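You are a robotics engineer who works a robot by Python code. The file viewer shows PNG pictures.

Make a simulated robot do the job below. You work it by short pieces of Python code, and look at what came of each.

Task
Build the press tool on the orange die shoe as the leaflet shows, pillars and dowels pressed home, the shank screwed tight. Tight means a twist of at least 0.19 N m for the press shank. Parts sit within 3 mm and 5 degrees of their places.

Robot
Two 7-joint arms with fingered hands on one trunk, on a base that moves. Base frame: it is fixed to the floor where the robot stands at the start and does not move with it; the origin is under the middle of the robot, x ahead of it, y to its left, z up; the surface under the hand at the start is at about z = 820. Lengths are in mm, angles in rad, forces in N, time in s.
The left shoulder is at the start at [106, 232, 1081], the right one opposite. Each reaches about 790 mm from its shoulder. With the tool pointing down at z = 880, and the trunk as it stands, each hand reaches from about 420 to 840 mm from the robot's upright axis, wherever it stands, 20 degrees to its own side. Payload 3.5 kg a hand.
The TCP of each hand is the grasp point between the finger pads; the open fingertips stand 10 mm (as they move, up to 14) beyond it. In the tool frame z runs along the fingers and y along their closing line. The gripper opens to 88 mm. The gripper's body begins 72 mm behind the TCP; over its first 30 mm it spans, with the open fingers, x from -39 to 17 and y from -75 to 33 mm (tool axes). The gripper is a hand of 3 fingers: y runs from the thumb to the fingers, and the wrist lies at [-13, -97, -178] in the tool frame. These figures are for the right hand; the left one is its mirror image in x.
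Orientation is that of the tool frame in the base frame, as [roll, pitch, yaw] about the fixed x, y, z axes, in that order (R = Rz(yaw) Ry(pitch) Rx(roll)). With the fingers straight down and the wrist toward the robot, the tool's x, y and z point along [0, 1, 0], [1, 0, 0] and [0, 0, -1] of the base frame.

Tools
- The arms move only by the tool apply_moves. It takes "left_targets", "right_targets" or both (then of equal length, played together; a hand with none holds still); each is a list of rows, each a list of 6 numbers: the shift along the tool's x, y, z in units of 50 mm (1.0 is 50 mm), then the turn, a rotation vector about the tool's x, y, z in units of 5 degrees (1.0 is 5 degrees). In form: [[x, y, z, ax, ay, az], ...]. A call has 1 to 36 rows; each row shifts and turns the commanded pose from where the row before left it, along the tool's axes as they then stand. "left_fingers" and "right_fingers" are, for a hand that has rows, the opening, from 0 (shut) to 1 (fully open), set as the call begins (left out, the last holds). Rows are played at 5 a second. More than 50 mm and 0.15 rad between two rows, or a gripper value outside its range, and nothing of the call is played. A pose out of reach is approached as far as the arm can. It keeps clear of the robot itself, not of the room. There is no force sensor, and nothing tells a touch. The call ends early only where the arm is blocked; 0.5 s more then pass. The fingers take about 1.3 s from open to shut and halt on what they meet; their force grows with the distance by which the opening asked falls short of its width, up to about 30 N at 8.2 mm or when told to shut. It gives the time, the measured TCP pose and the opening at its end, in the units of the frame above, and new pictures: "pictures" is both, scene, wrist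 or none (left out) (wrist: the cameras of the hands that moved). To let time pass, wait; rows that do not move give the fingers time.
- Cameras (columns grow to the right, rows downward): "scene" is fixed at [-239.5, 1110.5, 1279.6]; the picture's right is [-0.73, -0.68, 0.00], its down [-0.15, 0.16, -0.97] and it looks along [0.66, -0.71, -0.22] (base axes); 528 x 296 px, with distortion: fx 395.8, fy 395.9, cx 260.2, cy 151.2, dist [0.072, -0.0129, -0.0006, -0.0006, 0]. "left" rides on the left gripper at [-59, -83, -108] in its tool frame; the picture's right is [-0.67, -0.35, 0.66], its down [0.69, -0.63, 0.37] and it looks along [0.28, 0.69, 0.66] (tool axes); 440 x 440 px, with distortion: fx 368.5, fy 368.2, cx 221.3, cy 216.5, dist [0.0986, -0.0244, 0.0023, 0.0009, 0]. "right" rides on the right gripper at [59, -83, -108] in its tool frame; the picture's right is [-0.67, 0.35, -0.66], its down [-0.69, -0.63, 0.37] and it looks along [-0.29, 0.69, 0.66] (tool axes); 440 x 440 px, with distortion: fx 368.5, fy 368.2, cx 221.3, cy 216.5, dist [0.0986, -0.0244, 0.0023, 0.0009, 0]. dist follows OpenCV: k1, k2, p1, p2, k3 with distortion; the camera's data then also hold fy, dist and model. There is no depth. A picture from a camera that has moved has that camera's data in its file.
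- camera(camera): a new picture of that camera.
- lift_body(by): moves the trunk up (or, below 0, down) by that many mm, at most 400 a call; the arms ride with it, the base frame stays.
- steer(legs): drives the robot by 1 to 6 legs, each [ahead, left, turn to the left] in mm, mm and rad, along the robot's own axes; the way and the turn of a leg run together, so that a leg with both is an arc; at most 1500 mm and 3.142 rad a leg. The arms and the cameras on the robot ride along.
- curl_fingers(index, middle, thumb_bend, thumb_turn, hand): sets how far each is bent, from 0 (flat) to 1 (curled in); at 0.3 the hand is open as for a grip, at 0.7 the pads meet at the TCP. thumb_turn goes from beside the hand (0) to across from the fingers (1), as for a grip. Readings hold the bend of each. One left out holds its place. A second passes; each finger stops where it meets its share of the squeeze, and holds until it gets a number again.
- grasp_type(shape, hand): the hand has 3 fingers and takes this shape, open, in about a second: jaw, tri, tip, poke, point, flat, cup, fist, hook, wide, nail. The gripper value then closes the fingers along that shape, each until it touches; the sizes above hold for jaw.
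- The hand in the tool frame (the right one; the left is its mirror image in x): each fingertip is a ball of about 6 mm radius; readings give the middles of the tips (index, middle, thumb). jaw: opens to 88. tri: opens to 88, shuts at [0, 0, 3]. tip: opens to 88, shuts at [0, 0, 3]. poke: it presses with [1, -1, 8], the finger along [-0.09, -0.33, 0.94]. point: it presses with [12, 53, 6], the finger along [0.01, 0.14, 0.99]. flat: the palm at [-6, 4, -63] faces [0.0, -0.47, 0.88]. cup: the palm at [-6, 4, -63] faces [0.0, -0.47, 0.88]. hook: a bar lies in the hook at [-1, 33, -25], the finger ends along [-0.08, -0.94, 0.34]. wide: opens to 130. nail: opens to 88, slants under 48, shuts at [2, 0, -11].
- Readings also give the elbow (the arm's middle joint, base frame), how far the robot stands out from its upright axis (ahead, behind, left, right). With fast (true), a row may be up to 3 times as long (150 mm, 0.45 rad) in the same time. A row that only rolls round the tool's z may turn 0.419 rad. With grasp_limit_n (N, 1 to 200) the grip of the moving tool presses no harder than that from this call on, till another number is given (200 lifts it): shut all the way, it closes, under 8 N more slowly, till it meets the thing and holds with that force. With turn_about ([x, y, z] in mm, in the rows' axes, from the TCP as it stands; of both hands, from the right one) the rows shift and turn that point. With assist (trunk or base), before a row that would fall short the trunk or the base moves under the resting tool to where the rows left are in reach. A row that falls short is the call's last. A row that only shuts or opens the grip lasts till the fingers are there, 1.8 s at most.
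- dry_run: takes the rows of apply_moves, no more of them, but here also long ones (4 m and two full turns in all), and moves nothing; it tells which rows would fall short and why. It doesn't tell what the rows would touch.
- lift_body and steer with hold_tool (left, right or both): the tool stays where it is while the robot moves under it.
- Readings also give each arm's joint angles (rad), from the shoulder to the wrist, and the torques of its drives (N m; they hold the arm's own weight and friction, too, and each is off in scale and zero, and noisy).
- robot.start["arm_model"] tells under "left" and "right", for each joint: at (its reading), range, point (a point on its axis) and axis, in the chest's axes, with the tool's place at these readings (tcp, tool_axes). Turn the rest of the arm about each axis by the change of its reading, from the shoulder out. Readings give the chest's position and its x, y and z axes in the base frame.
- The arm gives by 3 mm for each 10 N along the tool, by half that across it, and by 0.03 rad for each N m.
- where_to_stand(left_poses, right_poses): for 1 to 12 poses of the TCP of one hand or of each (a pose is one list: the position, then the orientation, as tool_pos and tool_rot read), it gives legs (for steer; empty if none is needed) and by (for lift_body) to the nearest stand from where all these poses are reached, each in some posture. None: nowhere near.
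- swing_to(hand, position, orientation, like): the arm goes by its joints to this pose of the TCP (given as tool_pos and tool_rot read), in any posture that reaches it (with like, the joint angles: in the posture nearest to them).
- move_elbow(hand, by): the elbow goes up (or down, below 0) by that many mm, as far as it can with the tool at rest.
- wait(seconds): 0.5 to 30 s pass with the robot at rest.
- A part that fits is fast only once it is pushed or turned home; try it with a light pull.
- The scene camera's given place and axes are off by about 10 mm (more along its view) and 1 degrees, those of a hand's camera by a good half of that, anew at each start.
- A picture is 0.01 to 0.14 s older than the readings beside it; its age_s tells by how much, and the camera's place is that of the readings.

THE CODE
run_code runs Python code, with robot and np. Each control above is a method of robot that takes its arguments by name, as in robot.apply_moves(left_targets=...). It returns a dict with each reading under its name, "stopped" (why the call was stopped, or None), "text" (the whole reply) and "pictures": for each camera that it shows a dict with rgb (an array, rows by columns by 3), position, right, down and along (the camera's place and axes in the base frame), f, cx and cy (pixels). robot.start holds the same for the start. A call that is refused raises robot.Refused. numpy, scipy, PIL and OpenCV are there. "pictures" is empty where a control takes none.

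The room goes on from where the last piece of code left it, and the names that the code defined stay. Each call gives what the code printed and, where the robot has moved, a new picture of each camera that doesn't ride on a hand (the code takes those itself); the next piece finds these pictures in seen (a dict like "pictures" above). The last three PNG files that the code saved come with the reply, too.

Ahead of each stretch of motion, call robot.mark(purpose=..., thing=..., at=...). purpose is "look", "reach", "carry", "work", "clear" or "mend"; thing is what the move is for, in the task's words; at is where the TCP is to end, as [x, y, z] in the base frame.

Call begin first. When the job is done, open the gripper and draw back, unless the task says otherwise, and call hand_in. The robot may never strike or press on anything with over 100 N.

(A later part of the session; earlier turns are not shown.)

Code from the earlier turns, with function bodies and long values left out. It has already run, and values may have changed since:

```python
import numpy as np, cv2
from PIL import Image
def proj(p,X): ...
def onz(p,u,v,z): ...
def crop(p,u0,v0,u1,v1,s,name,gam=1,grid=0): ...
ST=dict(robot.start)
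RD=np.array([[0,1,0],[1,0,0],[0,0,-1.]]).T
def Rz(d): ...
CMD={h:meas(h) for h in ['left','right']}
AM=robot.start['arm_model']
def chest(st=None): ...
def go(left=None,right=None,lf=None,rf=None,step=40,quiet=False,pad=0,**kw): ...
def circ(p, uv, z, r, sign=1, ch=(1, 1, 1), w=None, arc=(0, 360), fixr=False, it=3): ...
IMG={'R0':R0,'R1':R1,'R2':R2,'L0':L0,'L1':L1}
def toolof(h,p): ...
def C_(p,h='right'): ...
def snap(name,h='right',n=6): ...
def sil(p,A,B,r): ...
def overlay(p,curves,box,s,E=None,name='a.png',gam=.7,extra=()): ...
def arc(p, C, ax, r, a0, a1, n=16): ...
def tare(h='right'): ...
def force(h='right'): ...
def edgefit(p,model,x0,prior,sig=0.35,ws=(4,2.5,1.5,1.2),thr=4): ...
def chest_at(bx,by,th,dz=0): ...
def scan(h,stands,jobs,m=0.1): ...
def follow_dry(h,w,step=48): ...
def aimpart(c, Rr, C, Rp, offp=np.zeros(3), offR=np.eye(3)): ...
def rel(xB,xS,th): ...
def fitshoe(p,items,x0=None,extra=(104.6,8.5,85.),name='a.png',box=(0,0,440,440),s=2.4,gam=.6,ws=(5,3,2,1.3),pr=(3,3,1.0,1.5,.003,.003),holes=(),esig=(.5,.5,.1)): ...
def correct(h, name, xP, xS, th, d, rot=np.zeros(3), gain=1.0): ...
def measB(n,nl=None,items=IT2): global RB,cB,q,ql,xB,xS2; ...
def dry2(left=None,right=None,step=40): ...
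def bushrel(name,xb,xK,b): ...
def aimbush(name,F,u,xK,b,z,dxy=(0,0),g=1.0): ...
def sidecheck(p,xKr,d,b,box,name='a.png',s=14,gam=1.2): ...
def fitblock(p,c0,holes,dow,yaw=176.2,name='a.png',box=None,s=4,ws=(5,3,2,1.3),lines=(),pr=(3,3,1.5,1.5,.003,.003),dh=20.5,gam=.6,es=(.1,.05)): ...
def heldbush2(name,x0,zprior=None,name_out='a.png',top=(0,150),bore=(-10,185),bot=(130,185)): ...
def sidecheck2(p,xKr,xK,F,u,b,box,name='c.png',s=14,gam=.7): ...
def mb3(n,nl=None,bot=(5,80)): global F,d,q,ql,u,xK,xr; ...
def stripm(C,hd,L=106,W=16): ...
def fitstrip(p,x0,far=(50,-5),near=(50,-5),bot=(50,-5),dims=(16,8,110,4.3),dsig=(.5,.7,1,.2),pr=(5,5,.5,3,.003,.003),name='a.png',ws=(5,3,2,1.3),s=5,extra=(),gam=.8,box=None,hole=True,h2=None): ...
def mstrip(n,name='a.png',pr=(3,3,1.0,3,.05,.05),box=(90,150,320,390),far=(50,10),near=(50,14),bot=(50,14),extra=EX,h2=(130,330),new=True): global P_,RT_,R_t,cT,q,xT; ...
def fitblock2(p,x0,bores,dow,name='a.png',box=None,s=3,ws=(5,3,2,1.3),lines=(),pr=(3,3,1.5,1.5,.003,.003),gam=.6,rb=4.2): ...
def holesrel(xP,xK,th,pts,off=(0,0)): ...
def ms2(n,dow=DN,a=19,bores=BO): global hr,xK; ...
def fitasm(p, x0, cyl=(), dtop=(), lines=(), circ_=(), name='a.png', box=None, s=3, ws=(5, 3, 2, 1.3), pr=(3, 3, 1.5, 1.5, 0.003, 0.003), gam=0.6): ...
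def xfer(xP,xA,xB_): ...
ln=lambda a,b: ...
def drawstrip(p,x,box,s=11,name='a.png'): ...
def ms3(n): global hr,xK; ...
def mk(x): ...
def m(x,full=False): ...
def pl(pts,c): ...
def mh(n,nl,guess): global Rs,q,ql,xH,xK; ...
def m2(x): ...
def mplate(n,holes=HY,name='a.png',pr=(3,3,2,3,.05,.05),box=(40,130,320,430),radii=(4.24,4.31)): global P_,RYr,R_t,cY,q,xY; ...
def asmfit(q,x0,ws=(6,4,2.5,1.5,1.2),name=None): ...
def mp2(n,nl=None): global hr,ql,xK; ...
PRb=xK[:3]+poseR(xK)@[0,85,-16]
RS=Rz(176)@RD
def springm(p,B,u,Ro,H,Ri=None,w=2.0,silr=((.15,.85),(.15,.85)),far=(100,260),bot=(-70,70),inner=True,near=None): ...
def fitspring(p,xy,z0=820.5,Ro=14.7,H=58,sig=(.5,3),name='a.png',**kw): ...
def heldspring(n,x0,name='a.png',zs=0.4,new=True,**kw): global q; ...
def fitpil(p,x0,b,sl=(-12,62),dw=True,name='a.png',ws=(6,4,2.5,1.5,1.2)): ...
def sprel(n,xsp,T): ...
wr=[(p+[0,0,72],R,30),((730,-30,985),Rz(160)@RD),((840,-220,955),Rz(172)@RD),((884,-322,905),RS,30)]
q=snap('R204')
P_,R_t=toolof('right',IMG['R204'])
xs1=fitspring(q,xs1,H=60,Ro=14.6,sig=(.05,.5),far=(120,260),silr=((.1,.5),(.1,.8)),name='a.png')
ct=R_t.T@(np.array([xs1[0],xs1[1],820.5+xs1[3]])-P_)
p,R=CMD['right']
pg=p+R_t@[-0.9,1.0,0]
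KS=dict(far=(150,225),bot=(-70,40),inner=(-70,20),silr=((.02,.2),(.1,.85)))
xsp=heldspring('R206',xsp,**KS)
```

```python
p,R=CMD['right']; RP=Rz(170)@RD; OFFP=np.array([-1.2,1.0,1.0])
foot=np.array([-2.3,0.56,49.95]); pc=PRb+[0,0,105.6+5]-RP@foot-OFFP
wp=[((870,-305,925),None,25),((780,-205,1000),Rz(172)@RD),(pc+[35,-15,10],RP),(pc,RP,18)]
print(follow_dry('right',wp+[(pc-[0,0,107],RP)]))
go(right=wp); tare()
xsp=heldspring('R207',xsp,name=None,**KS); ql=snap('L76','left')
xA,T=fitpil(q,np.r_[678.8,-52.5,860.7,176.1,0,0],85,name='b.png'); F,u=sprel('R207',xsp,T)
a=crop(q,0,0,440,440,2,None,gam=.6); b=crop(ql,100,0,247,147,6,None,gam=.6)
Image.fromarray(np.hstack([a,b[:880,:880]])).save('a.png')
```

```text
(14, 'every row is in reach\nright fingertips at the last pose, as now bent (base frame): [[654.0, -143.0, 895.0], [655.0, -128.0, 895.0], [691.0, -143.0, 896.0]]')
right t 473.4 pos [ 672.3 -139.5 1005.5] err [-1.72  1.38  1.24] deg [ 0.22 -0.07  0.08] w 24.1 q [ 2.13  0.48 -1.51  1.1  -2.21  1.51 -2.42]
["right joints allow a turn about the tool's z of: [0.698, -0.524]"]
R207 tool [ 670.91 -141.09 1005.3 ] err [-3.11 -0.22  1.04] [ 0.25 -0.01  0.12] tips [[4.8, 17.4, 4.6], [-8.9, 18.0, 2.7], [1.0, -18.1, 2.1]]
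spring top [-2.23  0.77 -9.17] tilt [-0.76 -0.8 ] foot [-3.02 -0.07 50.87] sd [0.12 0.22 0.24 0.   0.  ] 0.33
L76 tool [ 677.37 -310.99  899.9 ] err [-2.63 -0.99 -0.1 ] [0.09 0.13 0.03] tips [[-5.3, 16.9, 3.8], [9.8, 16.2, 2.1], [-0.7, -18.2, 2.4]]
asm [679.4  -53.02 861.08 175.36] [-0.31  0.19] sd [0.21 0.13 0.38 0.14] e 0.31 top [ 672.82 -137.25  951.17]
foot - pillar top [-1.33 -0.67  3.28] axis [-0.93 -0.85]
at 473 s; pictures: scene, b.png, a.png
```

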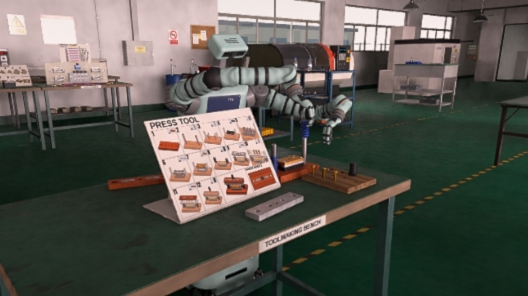

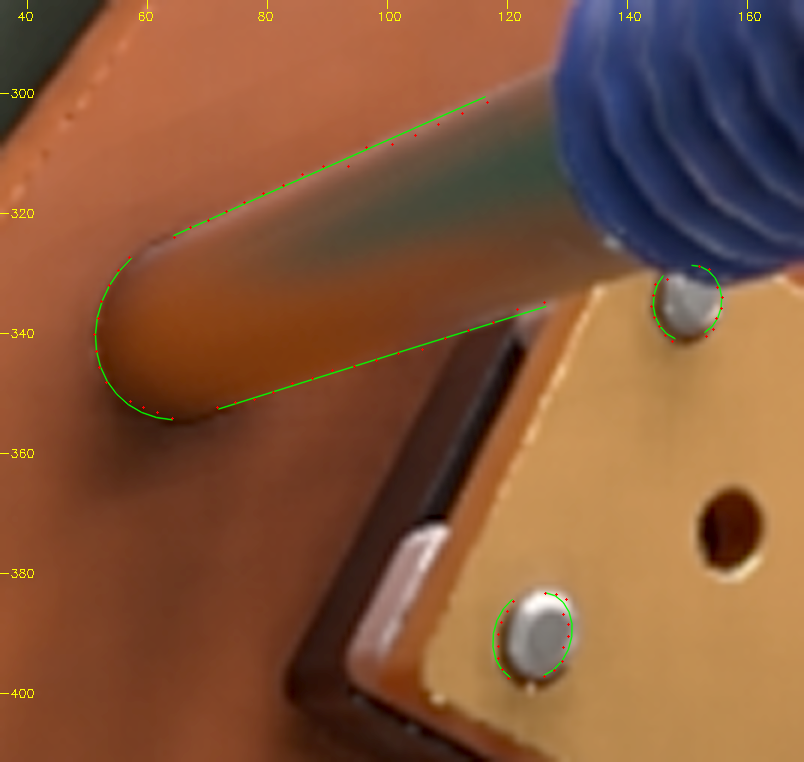

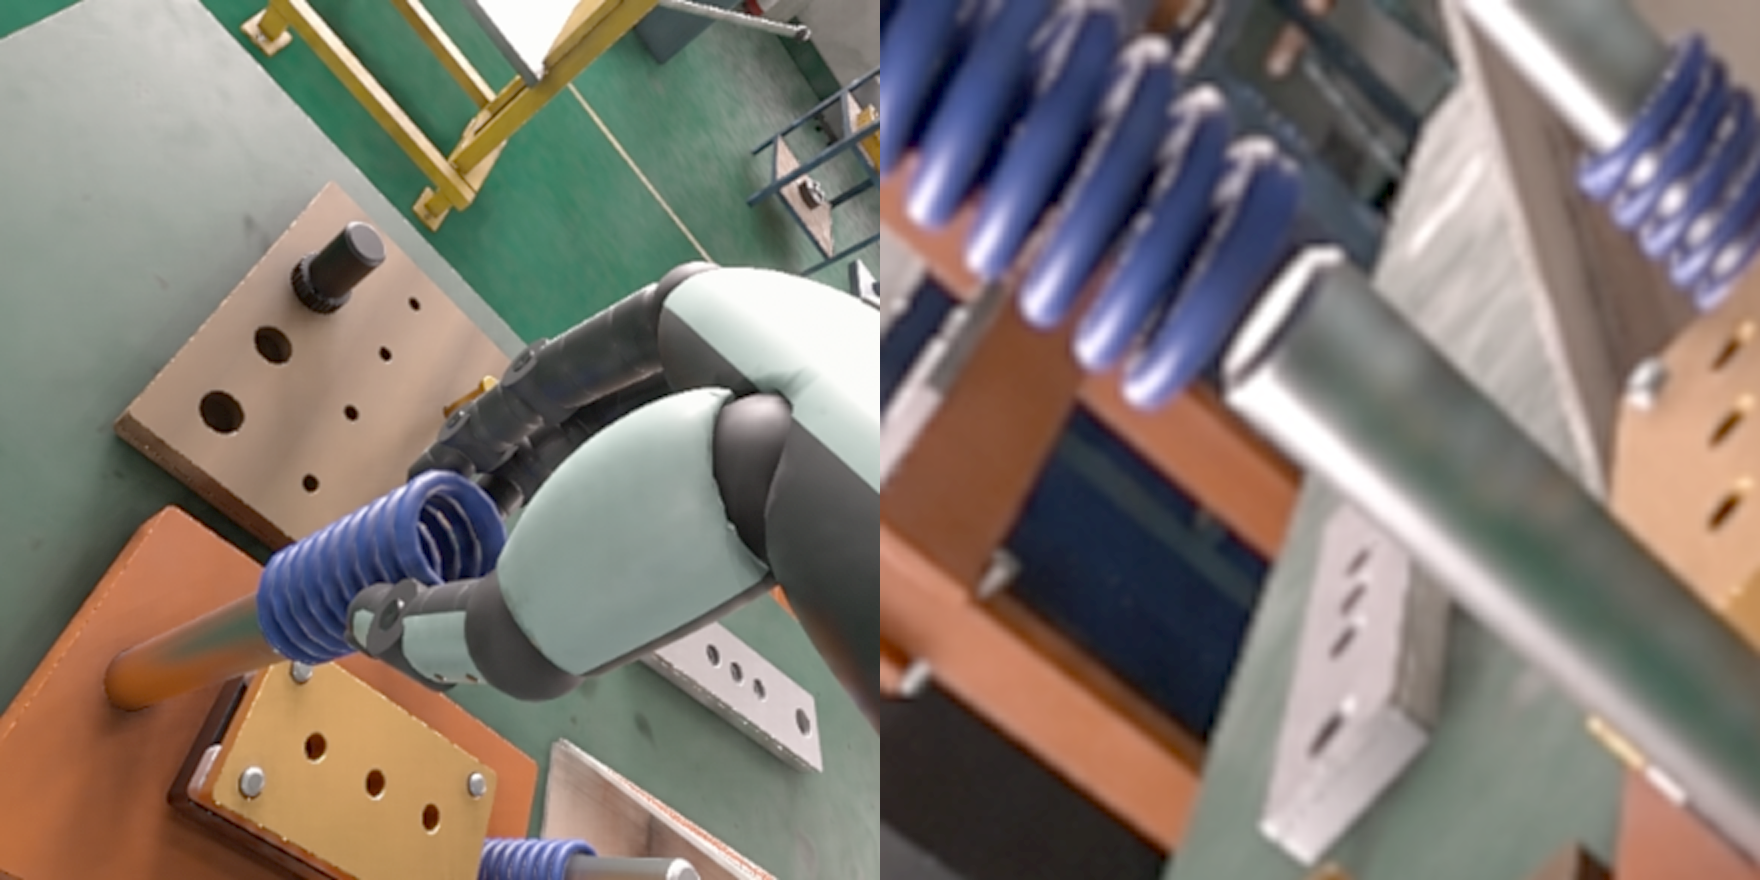

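```python
import inspect
ql=C_(IMG['L76'],'left'); qr=C_(IMG['R207'],'right')
print(xA, T if 'T' in globals() else None, xsp)
U=proj(ql,np.array([[672.7,-137.5,950.4]]));print(U)
u,v=U[0].astype(int)
crop(ql,max(0,u-50),max(0,v-60),u+50,v+40,8,'a.png',gam=.7,grid=10)
Image.fromarray(IMG['R207']['rgb']).resize((880,880)).save('b.png')
Image.fromarray(IMG['L76']['rgb']).resize((880,880)).save('c.png')
```

```text
[679.4  -53.02 861.08 175.36  -0.01   0.  ] [ 672.82 -137.25  951.17] [-2.23  0.77 -9.17 -0.01 -0.01]
[[165.23  49.5 ]]
at 473 s; pictures: a.png, b.png, c.png
```

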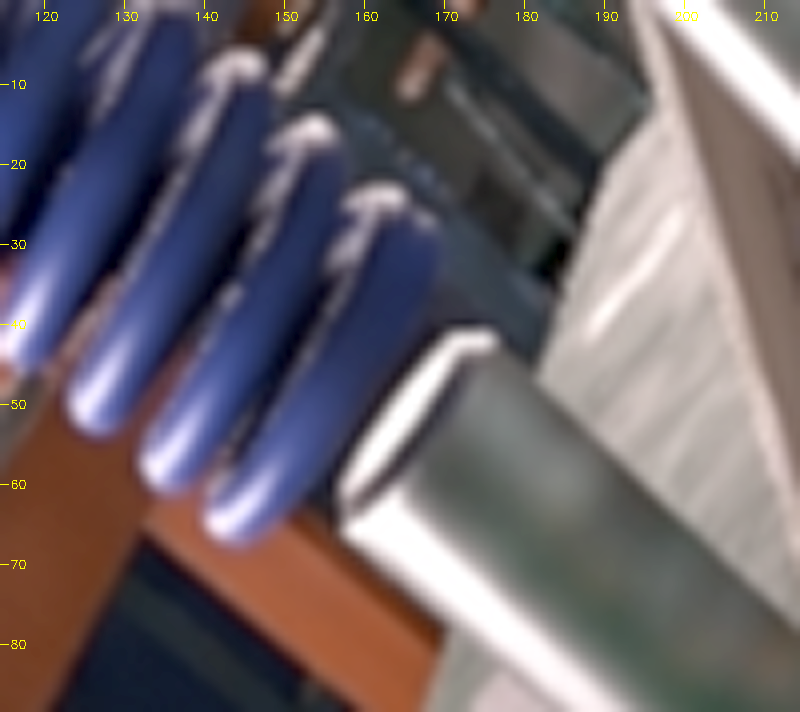

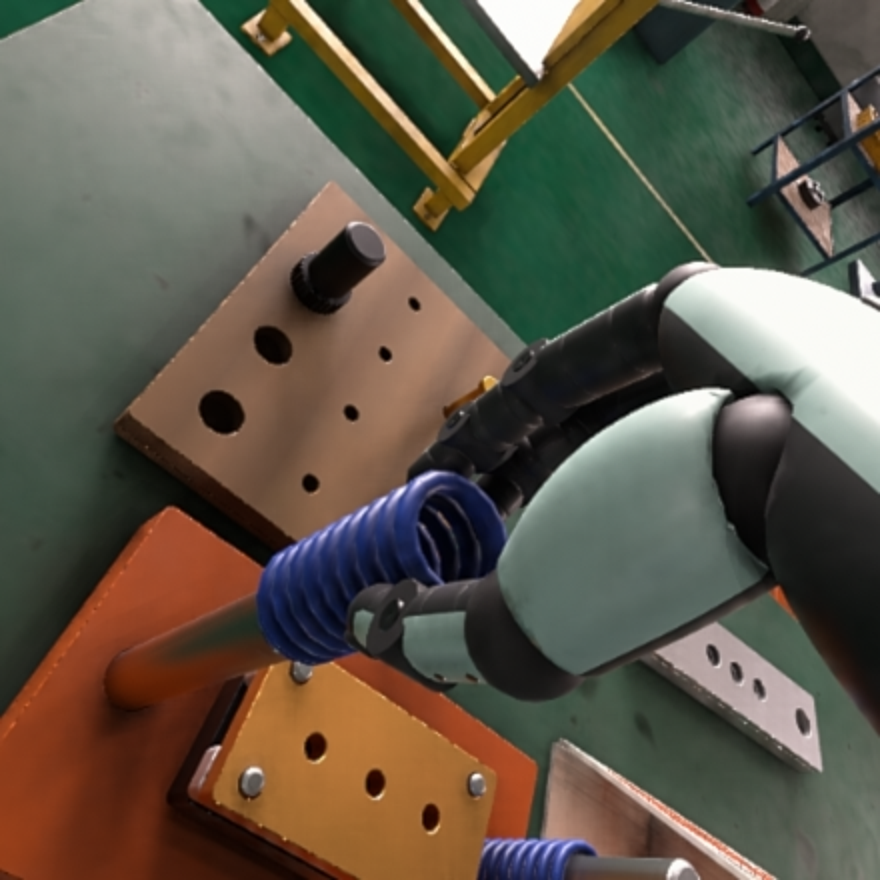

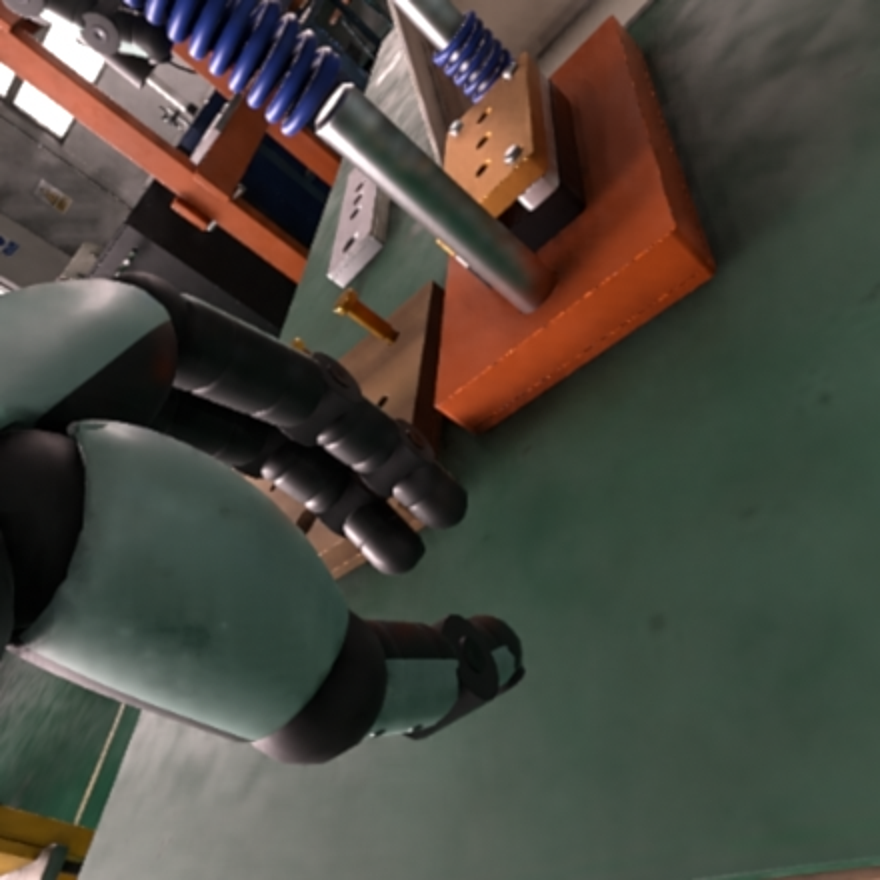

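```python
print(ql['position'])
up=np.array([0,0,1.])
d=np.array([672.8,-137.3,0])-ql['position']*[1,1,0]; d/=np.linalg.norm(d); s_=np.cross(d,up); print('view dir',d,'side',s_)
def mp(x):
    B=np.array([672.8,-137.3,0])+s_*x[0]
    return [B+[0,0,0]+o+np.linspace(905,945,16)[:,None]*up for o in sil(ql,B+up*900,B+up*950,x[1])]
x,sd,E,e=edgefit(ql,mp,[0,10.],lambda x:np.array([0.]),ws=(6,4,2.5,1.5)); print(x,sd,e)
B=np.array([672.8,-137.3,0])+s_*x[0]
cur=mp(x)+[B+o+np.linspace(945,990,16)[:,None]*up for o in sil(ql,B+up*900,B+up*950,14.7)]+[circ(B+up*950.4,7.7) if False else arc(ql,B+up*950.4,up,7.7,0,360,40)]
overlay(ql,cur,(90,0,230,120),7,E,name='a.png')
```

```text
[ 764.21 -398.78  980.42]
view dir [-0.33  0.94  0.  ] side [ 0.94  0.33 -0.  ]
[-1.1   9.38] [0.05 0.05] 0.10407417682120196
at 473 s; pictures: a.png
```

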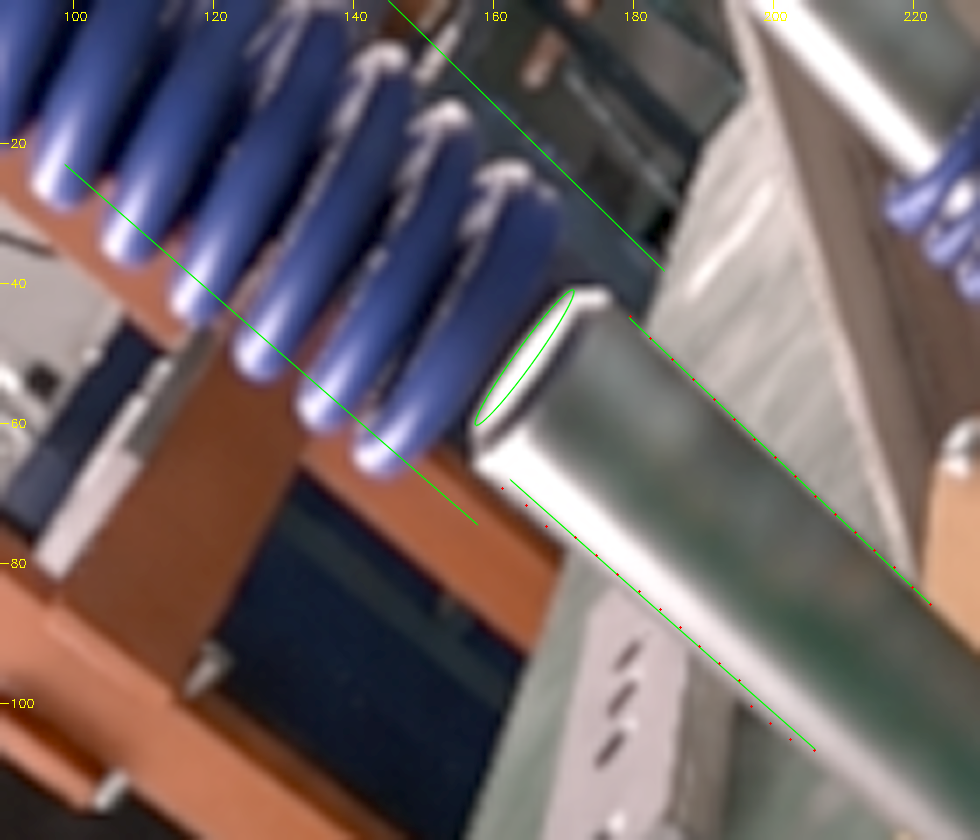

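```python
robot.mark(purpose="carry",thing="spring",at=[676,-141,900])
P,R=CMD['right']
go(right=[(P+[1.9,-0.2,-1.8],None)],pad=1)
force()
q=snap('R208'); xA,T=fitpil(q,xA,85,name='b.png'); sprel('R208',xsp,T)
ql=snap('L77','left')
cur=[B-0.6*s_+o+np.linspace(905,990,16)[:,None]*up for r_ in (10,14.7) for o in sil(ql,B+up*900,B+up*950,r_)]
overlay(ql,cur,(90,0,230,120),7,None,name='a.png');
```

```text
right t 474.1 pos [ 674.  -141.  1004.5] err [-1.92  0.08  2.04] deg [ 0.22 -0.06 -0.32] w 24.5 q [ 2.13  0.49 -1.52  1.11 -2.22  1.51 -2.4 ]
["right joints allow a turn about the tool's z of: [0.698, -0.524]"]
force on thing ~ [0.3 0.2 0.2] dtau [ 0.47 -0.52 -0.15 -0.72  0.08  0.09 -0.05]
R208 tool [ 674.   -139.14 1004.15] err [-1.92  1.94  1.68] [ 0.22 -0.11 -0.36] tips [[4.8, 17.4, 4.6], [-8.9, 18.0, 2.7], [1.0, -18.1, 2.1]]
asm [679.79 -50.82 860.16 175.39] [-0.68  0.39] sd [0.22 0.15 0.39 0.15] e 0.46 top [ 673.57 -134.47  950.8 ]
foot - pillar top [ 1.14 -1.51  2.49] axis [-1.04 -0.82]
L77 tool [ 677.19 -311.08  899.69] err [-2.81 -1.08 -0.31] [0.09 0.11 0.02] tips [[-5.3, 16.9, 3.8], [9.8, 16.2, 2.1], [-0.7, -18.2, 2.4]]
at 474 s; pictures: scene, b.png, a.png
```

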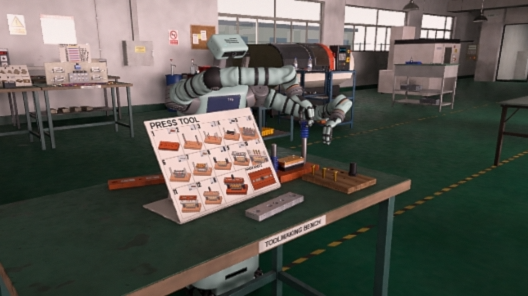

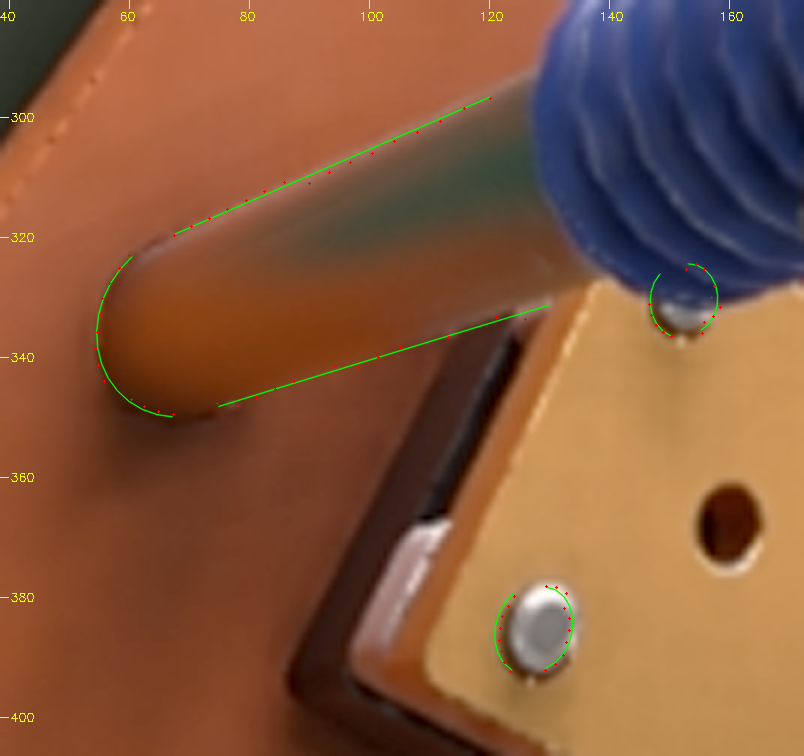

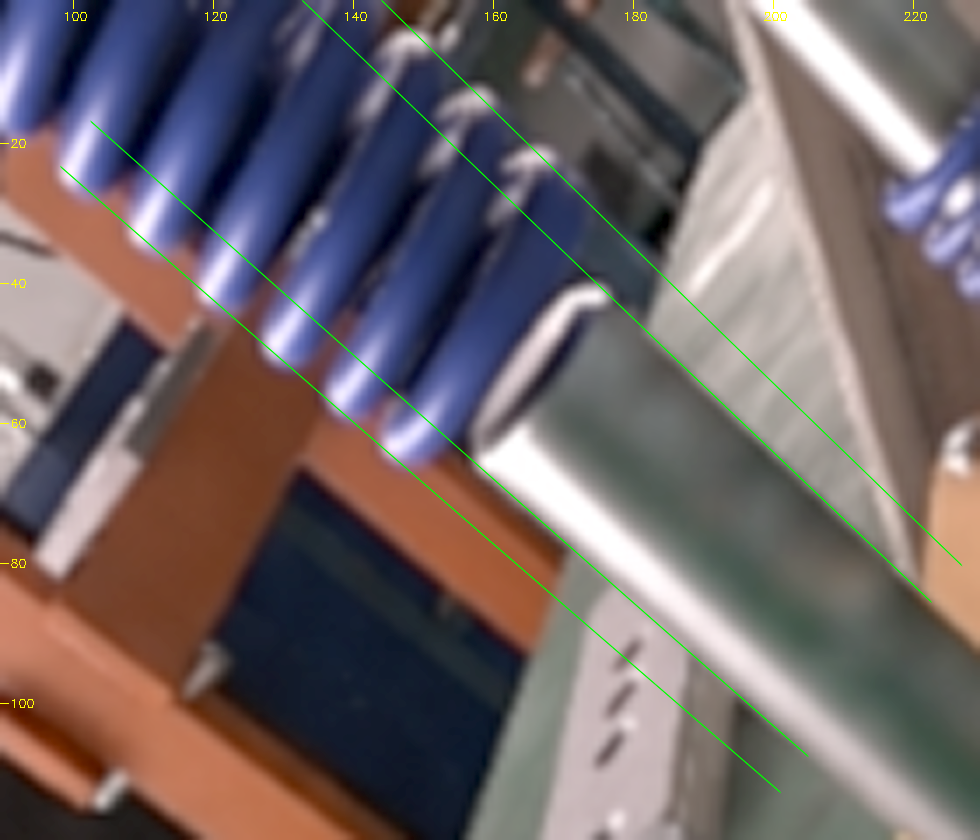

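```python
tare()
P,R=CMD['right']
go(right=[(P+[0,0.2,-6.0],None,2)],pad=1)
force()
ql=snap('L78','left')
overlay(ql,cur,(90,0,230,120),7,None,name='a.png');
```

```text
right t 476.4 pos [ 673.8 -140.   996.9] err [-2.12  0.88  0.44] deg [ 0.24  0.05 -0.32] w 24.3 q [ 2.12  0.49 -1.52  1.13 -2.23  1.51 -2.38]
["right joints allow a turn about the tool's z of: [0.698, -0.524]"]
force on thing ~ [0.9 0.3 0.6] dtau [-0.18  0.84  0.26  0.81  0.    0.03  0.06]
L78 tool [ 677.1  -310.98  899.57] err [-2.9  -0.98 -0.43] [0.09 0.1  0.03] tips [[-5.3, 16.9, 3.8], [9.8, 16.2, 2.1], [-0.7, -18.2, 2.4]]
at 476 s; pictures: scene, a.png
```

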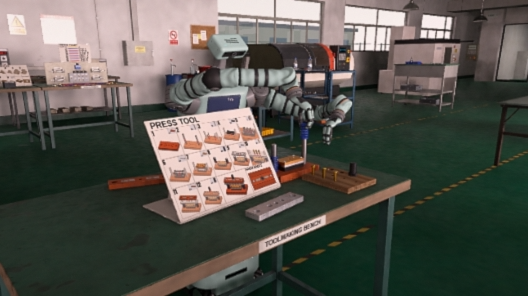

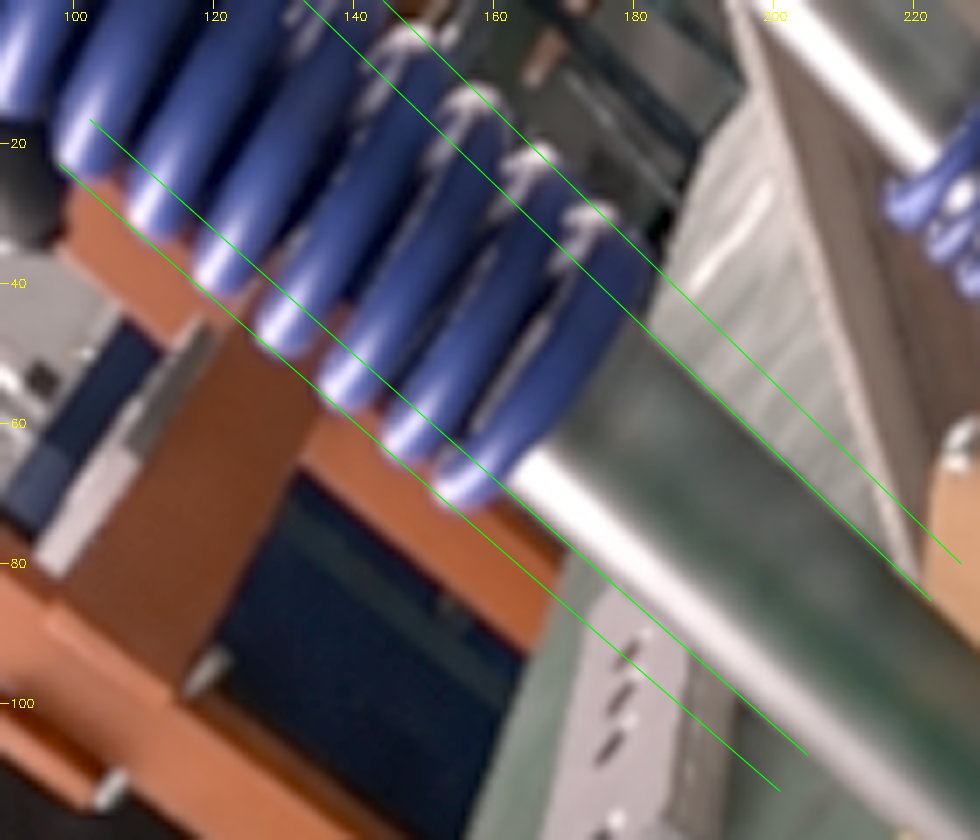

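```python
P,R=CMD['right']
go(right=[(P+[0.5,0.4,-45],None,15)]); F=force()
if abs(F[2])<4:
    go(right=[(np.array([P[0]+0.8,P[1]+0.6,899.5]),None,15)]); force()
ql=snap('L79','left'); q=snap('R209')
Image.fromarray(IMG['L79']['rgb']).resize((880,880)).save('a.png')
Image.fromarray(IMG['R209']['rgb']).resize((880,880)).save('b.png')
```

```text
right t 477.7 pos [ 674.1 -139.1  953.6] err [-2.32  1.38  2.14] deg [ 0.22 -0.06 -0.32] w 24.6 q [ 2.03  0.48 -1.51  1.18 -2.31  1.47 -2.31]
["right joints allow a turn about the tool's z of: [0.698, -0.524]"]
force on thing ~ [ 3.3 -0.6 -0.3] dtau [-0.55 -1.04  0.26  1.72  0.32  0.38 -0.03]
right t 479.1 pos [ 675.6 -139.8  900.7] err [-1.12  0.48  1.2 ] deg [ 0.24  0.05 -0.32] w 23.7 q [ 1.95  0.46 -1.55  1.2  -2.37  1.4  -2.21]
["right joints allow a turn about the tool's z of: [0.873, -0.698]"]
force on thing ~ [ 2.5 -2.2 -1.8] dtau [-1.69 -1.99  0.36  2.07  0.41  0.22  0.06]
L79 tool [ 677.   -310.9   899.66] err [-3.   -0.9  -0.34] [0.08 0.11 0.02] tips [[-5.3, 16.9, 3.8], [9.8, 16.2, 2.1], [-0.7, -18.2, 2.4]]
R209 tool [ 675.87 -140.48  901.31] err [-0.85 -0.2   1.81] [ 0.27 -0.1  -0.43] tips [[5.3, 18.3, 4.0], [-9.3, 18.8, 3.5], [-0.5, -17.5, 1.8]]
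at 479 s; pictures: scene, a.png, b.png
```

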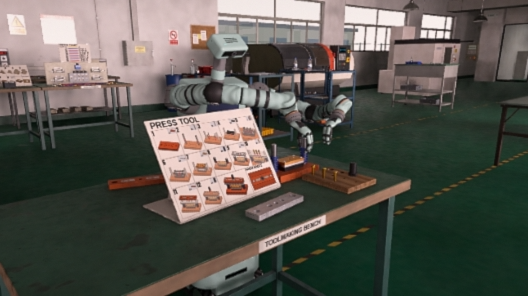

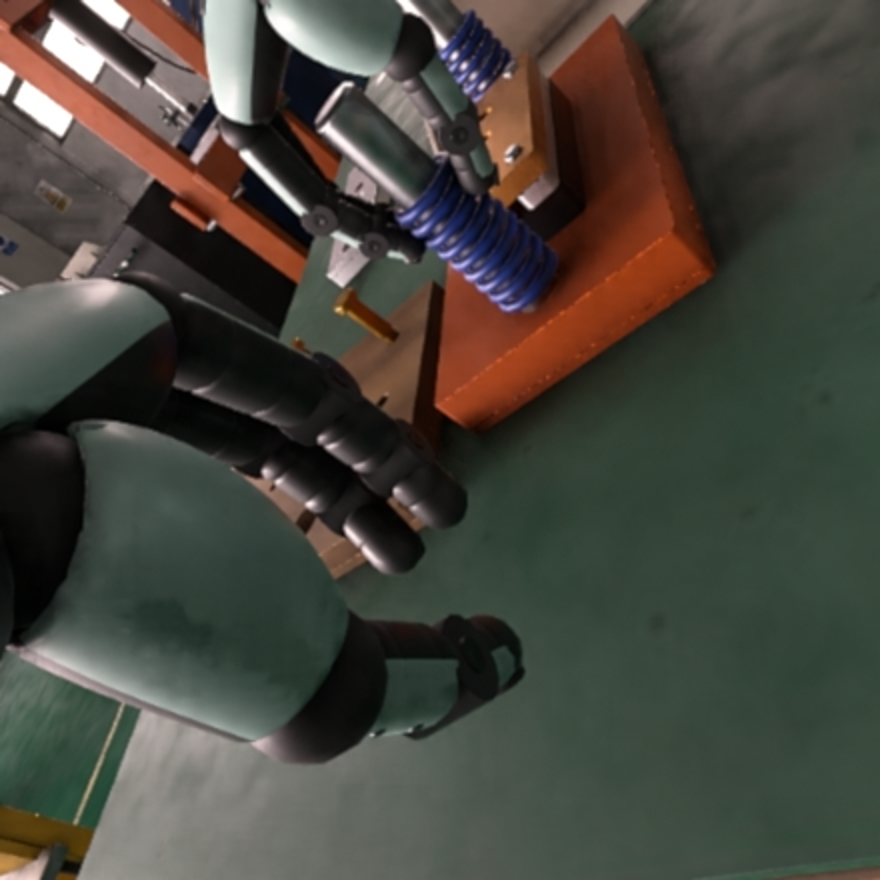

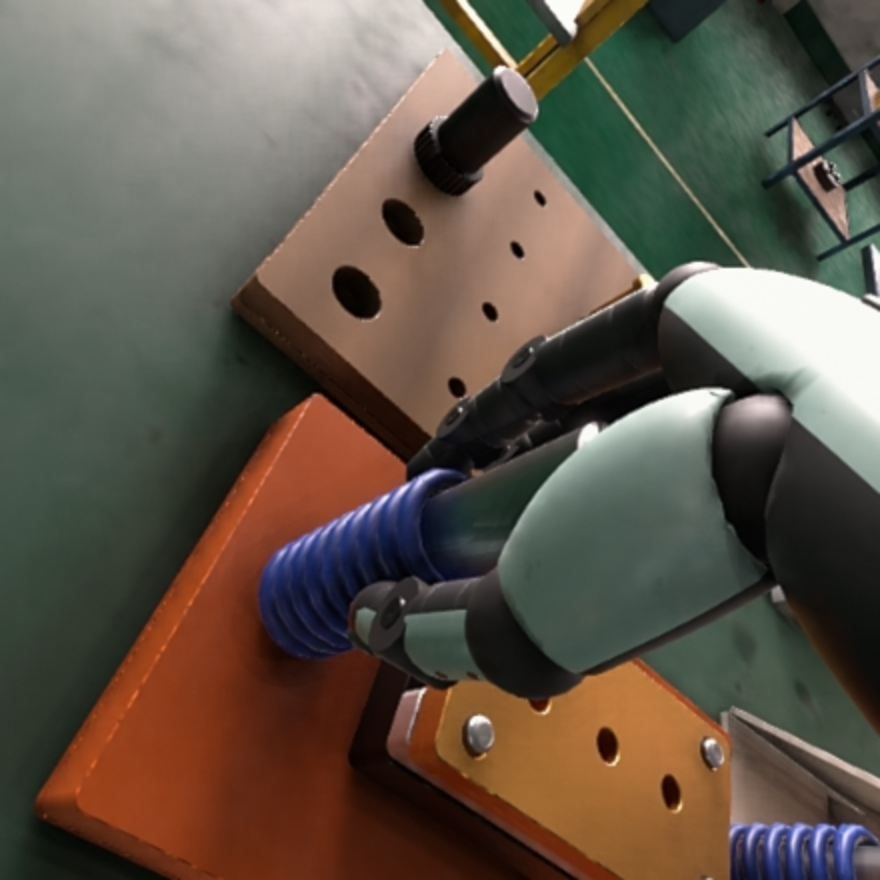

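```python
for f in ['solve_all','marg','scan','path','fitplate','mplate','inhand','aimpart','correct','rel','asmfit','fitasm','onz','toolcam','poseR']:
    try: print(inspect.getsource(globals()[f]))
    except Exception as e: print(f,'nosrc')
q=C_(IMG['R209'],'right')
print([onz(q,uv,844.7) for uv in [(158,198),(38,397)]])
print([onz(q,uv,820.5) for uv in [(19,402)]])
print([onz(q,uv,840) for uv in [(128,138),(222,25)]])
```

```text
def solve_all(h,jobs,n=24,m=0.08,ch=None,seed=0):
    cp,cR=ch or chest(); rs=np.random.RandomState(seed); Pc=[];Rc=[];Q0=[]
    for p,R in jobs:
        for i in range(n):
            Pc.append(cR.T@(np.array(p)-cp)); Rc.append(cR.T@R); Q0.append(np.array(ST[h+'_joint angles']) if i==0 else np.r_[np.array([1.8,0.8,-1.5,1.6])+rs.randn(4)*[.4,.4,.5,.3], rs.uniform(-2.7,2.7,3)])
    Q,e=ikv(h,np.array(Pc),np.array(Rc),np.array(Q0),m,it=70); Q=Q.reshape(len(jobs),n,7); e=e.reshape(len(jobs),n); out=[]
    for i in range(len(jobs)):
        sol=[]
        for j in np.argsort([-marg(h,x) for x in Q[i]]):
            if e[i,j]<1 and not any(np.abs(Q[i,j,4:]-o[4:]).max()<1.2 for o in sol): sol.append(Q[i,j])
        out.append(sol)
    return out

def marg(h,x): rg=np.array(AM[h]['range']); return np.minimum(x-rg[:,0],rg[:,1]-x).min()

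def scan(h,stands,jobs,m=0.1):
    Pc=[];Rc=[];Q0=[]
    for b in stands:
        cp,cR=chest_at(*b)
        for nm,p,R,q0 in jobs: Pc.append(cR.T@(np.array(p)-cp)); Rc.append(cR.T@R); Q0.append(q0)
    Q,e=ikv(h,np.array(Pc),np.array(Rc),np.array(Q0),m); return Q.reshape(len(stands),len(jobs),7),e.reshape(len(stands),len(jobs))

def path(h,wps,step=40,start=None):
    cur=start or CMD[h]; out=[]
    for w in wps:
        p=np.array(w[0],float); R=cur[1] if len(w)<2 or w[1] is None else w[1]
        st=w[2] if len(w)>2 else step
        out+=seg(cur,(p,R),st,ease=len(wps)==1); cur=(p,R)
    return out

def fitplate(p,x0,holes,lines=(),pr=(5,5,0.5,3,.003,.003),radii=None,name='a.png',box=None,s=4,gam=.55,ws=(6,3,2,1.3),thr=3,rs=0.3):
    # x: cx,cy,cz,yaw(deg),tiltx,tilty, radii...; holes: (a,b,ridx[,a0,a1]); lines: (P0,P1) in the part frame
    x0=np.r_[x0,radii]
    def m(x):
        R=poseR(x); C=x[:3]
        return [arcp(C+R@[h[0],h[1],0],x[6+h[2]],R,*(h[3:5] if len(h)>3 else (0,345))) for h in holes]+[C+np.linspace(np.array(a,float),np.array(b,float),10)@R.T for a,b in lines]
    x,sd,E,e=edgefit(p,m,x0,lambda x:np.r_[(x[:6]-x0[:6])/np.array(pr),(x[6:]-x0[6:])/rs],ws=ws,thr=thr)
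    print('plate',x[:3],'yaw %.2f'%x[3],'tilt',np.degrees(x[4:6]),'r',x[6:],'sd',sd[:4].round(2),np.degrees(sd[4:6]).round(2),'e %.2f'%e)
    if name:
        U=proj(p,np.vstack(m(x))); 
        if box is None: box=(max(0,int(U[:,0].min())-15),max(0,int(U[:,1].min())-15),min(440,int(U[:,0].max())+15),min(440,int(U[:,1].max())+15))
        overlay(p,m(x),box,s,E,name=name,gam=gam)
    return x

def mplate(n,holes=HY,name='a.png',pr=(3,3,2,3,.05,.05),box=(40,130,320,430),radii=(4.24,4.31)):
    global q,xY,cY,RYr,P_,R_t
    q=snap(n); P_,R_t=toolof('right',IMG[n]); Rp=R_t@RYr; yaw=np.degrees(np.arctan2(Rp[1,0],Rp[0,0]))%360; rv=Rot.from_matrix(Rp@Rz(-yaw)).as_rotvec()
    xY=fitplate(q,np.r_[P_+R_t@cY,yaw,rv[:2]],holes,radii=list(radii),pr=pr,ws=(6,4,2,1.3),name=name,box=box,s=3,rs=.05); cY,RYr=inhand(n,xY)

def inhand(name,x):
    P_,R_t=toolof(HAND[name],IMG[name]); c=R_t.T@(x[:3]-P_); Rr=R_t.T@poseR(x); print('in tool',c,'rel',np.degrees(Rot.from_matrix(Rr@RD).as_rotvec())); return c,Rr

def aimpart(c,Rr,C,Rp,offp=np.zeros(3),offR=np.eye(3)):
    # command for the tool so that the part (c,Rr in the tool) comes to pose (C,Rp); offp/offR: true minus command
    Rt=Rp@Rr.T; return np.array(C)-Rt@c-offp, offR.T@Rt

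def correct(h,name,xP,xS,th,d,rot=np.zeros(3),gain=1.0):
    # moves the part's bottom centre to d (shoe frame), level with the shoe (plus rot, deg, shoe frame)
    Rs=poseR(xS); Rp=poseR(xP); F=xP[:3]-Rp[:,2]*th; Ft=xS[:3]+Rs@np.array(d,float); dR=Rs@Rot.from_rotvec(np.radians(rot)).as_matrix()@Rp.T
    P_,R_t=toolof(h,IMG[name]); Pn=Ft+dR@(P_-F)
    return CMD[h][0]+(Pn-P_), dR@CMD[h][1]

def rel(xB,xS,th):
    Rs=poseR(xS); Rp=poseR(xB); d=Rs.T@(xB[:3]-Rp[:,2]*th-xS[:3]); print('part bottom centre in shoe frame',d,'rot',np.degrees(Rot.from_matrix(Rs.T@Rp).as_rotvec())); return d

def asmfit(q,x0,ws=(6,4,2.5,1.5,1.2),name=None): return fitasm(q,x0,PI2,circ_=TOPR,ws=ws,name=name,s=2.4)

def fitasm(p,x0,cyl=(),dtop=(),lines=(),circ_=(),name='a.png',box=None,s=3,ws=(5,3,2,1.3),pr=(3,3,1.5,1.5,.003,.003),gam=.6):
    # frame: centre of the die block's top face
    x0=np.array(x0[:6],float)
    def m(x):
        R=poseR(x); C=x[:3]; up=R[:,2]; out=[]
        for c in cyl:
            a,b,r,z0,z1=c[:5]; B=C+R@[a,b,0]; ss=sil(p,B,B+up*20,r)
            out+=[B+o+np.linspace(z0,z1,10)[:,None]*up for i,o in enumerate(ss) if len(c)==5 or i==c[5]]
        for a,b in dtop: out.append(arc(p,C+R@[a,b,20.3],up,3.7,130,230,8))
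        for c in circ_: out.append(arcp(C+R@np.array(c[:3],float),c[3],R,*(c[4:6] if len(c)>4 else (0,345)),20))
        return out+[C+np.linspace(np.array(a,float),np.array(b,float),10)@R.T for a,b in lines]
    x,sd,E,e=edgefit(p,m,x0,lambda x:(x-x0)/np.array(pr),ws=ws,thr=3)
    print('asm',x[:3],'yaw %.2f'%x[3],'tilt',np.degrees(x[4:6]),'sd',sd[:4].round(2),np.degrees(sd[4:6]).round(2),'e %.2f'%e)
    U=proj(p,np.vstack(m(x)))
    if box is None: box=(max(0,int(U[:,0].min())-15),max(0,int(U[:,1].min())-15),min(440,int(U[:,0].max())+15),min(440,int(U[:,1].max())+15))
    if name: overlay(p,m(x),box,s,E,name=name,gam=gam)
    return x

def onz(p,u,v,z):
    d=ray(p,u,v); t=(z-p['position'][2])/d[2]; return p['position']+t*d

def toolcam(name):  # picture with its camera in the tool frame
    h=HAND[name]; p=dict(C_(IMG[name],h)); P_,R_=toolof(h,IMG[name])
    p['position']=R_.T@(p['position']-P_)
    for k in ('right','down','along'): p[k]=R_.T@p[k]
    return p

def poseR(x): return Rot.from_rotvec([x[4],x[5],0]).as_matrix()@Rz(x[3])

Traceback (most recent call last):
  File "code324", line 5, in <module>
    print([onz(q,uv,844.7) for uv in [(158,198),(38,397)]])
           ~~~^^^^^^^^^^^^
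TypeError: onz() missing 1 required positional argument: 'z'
at 479 s; pictures: none, as the robot has not moved
```

```python
print([onz(q,*uv,844.7) for uv in [(158,198),(38,397)]])
print([onz(q,*uv,820.5) for uv in [(19,402)]])
print([onz(q,*uv,840) for uv in [(128,138),(222,25)]])
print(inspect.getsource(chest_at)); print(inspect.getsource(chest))
print(ST['robot x, y, heading'], ST['right_joint angles'], ST['left_joint angles'])
print(np.array(AM['right']['range']).round(2).tolist())
print(list(IMG.keys())[-40:])
print(ST['text'] if 'text' in ST else '')
```

```text
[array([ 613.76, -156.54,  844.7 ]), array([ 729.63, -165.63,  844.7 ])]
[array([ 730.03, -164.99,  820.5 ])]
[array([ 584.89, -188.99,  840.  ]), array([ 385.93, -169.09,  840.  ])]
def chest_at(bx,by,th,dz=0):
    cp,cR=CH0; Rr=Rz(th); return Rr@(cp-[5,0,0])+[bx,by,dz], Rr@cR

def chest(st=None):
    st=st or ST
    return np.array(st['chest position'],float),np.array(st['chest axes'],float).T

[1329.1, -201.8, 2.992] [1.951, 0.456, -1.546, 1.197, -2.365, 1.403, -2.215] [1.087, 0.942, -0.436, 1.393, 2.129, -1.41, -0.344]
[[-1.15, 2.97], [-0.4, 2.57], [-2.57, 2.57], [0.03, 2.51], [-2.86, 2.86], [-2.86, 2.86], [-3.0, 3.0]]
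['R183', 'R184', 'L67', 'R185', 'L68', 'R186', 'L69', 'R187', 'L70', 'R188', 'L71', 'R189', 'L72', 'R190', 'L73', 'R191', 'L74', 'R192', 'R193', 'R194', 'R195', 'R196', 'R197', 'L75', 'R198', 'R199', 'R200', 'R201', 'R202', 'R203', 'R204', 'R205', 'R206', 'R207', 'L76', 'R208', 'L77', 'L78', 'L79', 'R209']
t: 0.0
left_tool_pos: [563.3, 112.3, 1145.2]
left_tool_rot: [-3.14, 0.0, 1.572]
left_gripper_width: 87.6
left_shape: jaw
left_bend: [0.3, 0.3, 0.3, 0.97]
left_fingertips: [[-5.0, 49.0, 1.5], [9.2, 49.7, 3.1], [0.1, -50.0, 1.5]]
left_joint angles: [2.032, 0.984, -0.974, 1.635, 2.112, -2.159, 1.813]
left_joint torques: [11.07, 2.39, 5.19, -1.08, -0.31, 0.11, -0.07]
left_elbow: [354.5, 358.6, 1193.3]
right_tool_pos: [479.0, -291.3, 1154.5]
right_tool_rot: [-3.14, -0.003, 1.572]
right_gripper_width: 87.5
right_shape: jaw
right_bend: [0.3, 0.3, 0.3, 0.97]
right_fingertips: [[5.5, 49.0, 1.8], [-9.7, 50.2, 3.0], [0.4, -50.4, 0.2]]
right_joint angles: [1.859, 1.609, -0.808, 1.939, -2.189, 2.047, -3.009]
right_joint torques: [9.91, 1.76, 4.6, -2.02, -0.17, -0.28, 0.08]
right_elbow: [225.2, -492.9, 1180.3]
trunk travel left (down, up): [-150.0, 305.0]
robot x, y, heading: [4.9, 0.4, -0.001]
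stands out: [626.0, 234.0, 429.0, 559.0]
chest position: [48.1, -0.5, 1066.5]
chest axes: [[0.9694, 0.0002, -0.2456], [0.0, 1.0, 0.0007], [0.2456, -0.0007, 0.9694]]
at 479 s; pictures: none, as the robot has not moved
```

```python
q0=np.array(ST['right_joint angles']); ql0=np.array(ST['left_joint angles'])
def J(nm,p,yaw,q=q0): return (nm,np.array(p,float),Rz(yaw)@RD,q)
jobs=[J('pick',(963,426,836),154),J('pickup',(963,426,900),154),J('mid',(900,100,900),165),J('A',(800,-215,836),178),J('Aup',(800,-215,880),178),J('B90',(690,-255,836),90),J('B270',(690,-255,836),270),J('C',(770,-245,836),150)]
Q,e=scan('right',[(1329.1,-201.8,171.4)],jobs)
for j,a,b in zip(jobs,Q[0],e[0]): print(j[0],a.round(2),round(b,1))
jobs=[J('A',(800,-215,836),-2),J('Aup',(800,-215,980),-2),J('asm hi',(679,-52,975),-4),J('asm',(679,-52,936),-4),J('B-90',(690,-255,836),-90),J('C',(770,-245,836),-30),J('punch1',(567,-52,870),0),J('punch3',(467,-42,870),0),J('punch3up',(467,-42,940),0),J('shank',(457,-146,870),0),J('shankasm',(679,-52,1000),0)]
stands=[(5,0,0),(60,0,0),(100,0,0),(60,60,0),(60,60,-10)]
Q,e=scan('right',stands,jobs)
for s,QQ,ee in zip(stands,Q,e):
    print(s)
    for j,a,b in zip(jobs,QQ,ee): print('  ',j[0],a.round(2),round(b,1))
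```

```text
pick [ 1.52  2.   -1.8   1.78 -1.88  0.52 -2.63] 0.0
pickup [ 1.67  2.09 -1.74  1.8  -1.8   0.75 -2.86] 0.0
mid [ 1.87  1.54 -1.65  2.39 -2.54  1.4  -1.98] 0.0
A [ 1.92  0.41 -1.62  1.63 -2.57  1.48 -1.87] 0.0
Aup [ 2.    0.45 -1.57  1.65 -2.5   1.52 -1.93] 0.0
B90 [ 1.95 -0.11 -1.58  0.55 -2.51  2.16 -1.47] 88.1
B270 [ 2.02  0.09 -2.24  0.55 -2.76 -1.1  -1.11] 34.5
C [ 1.98  0.12 -1.64  1.18 -2.49  1.74 -1.74] 0.0
(5, 0, 0)
   A [ 1.73  0.6  -1.65  0.55 -1.76  0.86 -2.9 ] 16.6
   Aup [ 1.99  0.72 -1.75  0.67 -1.72  1.05 -2.9 ] 29.9
   asm hi [ 2.01  0.69 -1.51  1.24 -2.25  1.44 -2.41] 0.0
   asm [ 1.95  0.68 -1.53  1.27 -2.3   1.38 -2.33] 0.0
   B-90 [ 1.79  0.5  -1.76  0.58 -2.38  1.97 -1.76] 0.0
   C [ 1.71  0.6  -1.53  0.61 -2.26  1.2  -2.39] 0.0
   punch1 [ 1.89  0.84 -1.61  1.85 -2.54  1.43 -1.95] 0.0
   punch3 [ 1.96  0.84 -1.65  2.2  -2.65  1.64 -1.71] 0.0
   punch3up [ 2.09  0.92 -1.55  2.2  -2.47  1.68 -1.84] 0.0
   shank [ 1.88  1.23 -1.68  2.41 -2.69  1.51 -1.81] 0.0
   shankasm [ 2.04  0.71 -1.49  1.23 -2.2   1.43 -2.51] 0.0
(60, 0, 0)
   A [ 1.66  0.81 -1.48  0.98 -2.13  0.99 -2.66] 0.0
   Aup [ 1.9   0.87 -1.46  0.96 -2.03  1.25 -2.88] 0.0
   asm hi [ 2.05  0.81 -1.53  1.55 -2.31  1.51 -2.24] 0.0
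   asm [ 1.98  0.79 -1.55  1.57 -2.37  1.46 -2.17] 0.0
   B-90 [ 1.83  0.75 -1.76  1.15 -2.42  2.04 -1.5 ] 0.0
   C [ 1.72  0.86 -1.6   1.16 -2.4   1.3  -2.1 ] 0.0
   punch1 [ 1.93  0.87 -1.64  2.06 -2.61  1.54 -1.82] 0.0
   punch3 [ 2.01  0.81 -1.67  2.37 -2.7   1.77 -1.58] 0.0
   punch3up [ 2.13  0.9  -1.53  2.37 -2.48  1.79 -1.71] 0.0
   shank [ 2.59  0.84 -2.47  2.41 -2.48  0.92 -1.11] 38.8
   shankasm [ 2.07  0.83 -1.5   1.54 -2.25  1.5  -2.34] 0.0
(100, 0, 0)
   A [ 1.67  0.95 -1.52  1.28 -2.24  1.02 -2.46] 0.0
   Aup [ 1.91  1.02 -1.48  1.26 -2.1   1.27 -2.71] 0.0
   asm hi [ 2.07  0.87 -1.53  1.74 -2.34  1.57 -2.14] 0.0
   asm [ 2.01  0.85 -1.56  1.76 -2.41  1.52 -2.06] 0.0
   B-90 [ 1.84  0.87 -1.75  1.4  -2.44  2.09 -1.37] 0.0
   C [ 1.74  0.98 -1.63  1.42 -2.47  1.36 -1.97] 0.0
   punch1 [ 1.95  0.88 -1.65  2.21 -2.65  1.62 -1.73] 0.0
   punch3 [ 2.87  0.31 -2.35  2.41 -2.39  0.8  -0.5 ] 35.3
   punch3up [ 1.87  0.77 -1.21  2.41 -2.76  2.29 -1.98] 14.2
   shank [ 2.65  0.72 -2.47  2.41 -2.36  0.86 -1.05] 70.2
   shankasm [ 2.1   0.89 -1.5   1.72 -2.28  1.55 -2.24] 0.0
(60, 60, 0)
   A [ 1.63  0.9  -1.47  0.96 -2.02  0.93 -2.79] 0.0
   Aup [ 2.08  0.96 -1.93  0.98 -1.57  0.98 -2.9 ] 5.2
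   asm hi [ 2.01  0.98 -1.53  1.65 -2.29  1.46 -2.29] 0.0
   asm [ 1.94  0.96 -1.55  1.67 -2.35  1.41 -2.21] 0.0
   B-90 [ 1.8   0.88 -1.76  1.18 -2.42  1.97 -1.53] 0.0
   C [ 1.68  0.97 -1.58  1.15 -2.35  1.22 -2.18] 0.0
   punch1 [ 1.88  1.07 -1.64  2.16 -2.61  1.46 -1.88] 0.0
   punch3 [ 2.69  0.61 -2.47  2.41 -2.49  0.86 -0.84] 14.8
   punch3up [ 1.67  1.02 -1.07  2.41 -2.76  2.18 -2.21] 16.9
   shank [ 2.48  1.24 -2.47  2.41 -2.5   0.95 -1.52] 49.5
   shankasm [ 2.04  1.   -1.5   1.63 -2.23  1.45 -2.4 ] 0.0
(60, 60, -10)
   A [ 1.81  0.54 -1.83  0.64 -1.57  0.78 -2.9 ] 11.7
   Aup [ 2.03  0.69 -1.75  0.78 -1.7   1.02 -2.9 ] 30.0
   asm hi [ 2.03  0.69 -1.49  1.41 -2.25  1.42 -2.39] 0.0
   asm [ 1.97  0.67 -1.51  1.44 -2.31  1.37 -2.31] 0.0
   B-90 [ 1.83  0.52 -1.74  0.82 -2.41  1.94 -1.69] 0.0
   C [ 1.73  0.6  -1.53  0.79 -2.29  1.19 -2.36] 0.0
   punch1 [ 1.9   0.82 -1.6   1.98 -2.56  1.41 -1.96] 0.0
   punch3 [ 1.97  0.84 -1.64  2.34 -2.69  1.62 -1.72] 0.0
   punch3up [ 2.09  0.92 -1.51  2.34 -2.47  1.65 -1.85] 0.0
   shank [ 2.55  0.94 -2.47  2.41 -2.63  0.85 -1.21] 12.7
   shankasm [ 2.06  0.71 -1.46  1.39 -2.19  1.41 -2.49] 0.0
at 479 s; pictures: none, as the robot has not moved
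```

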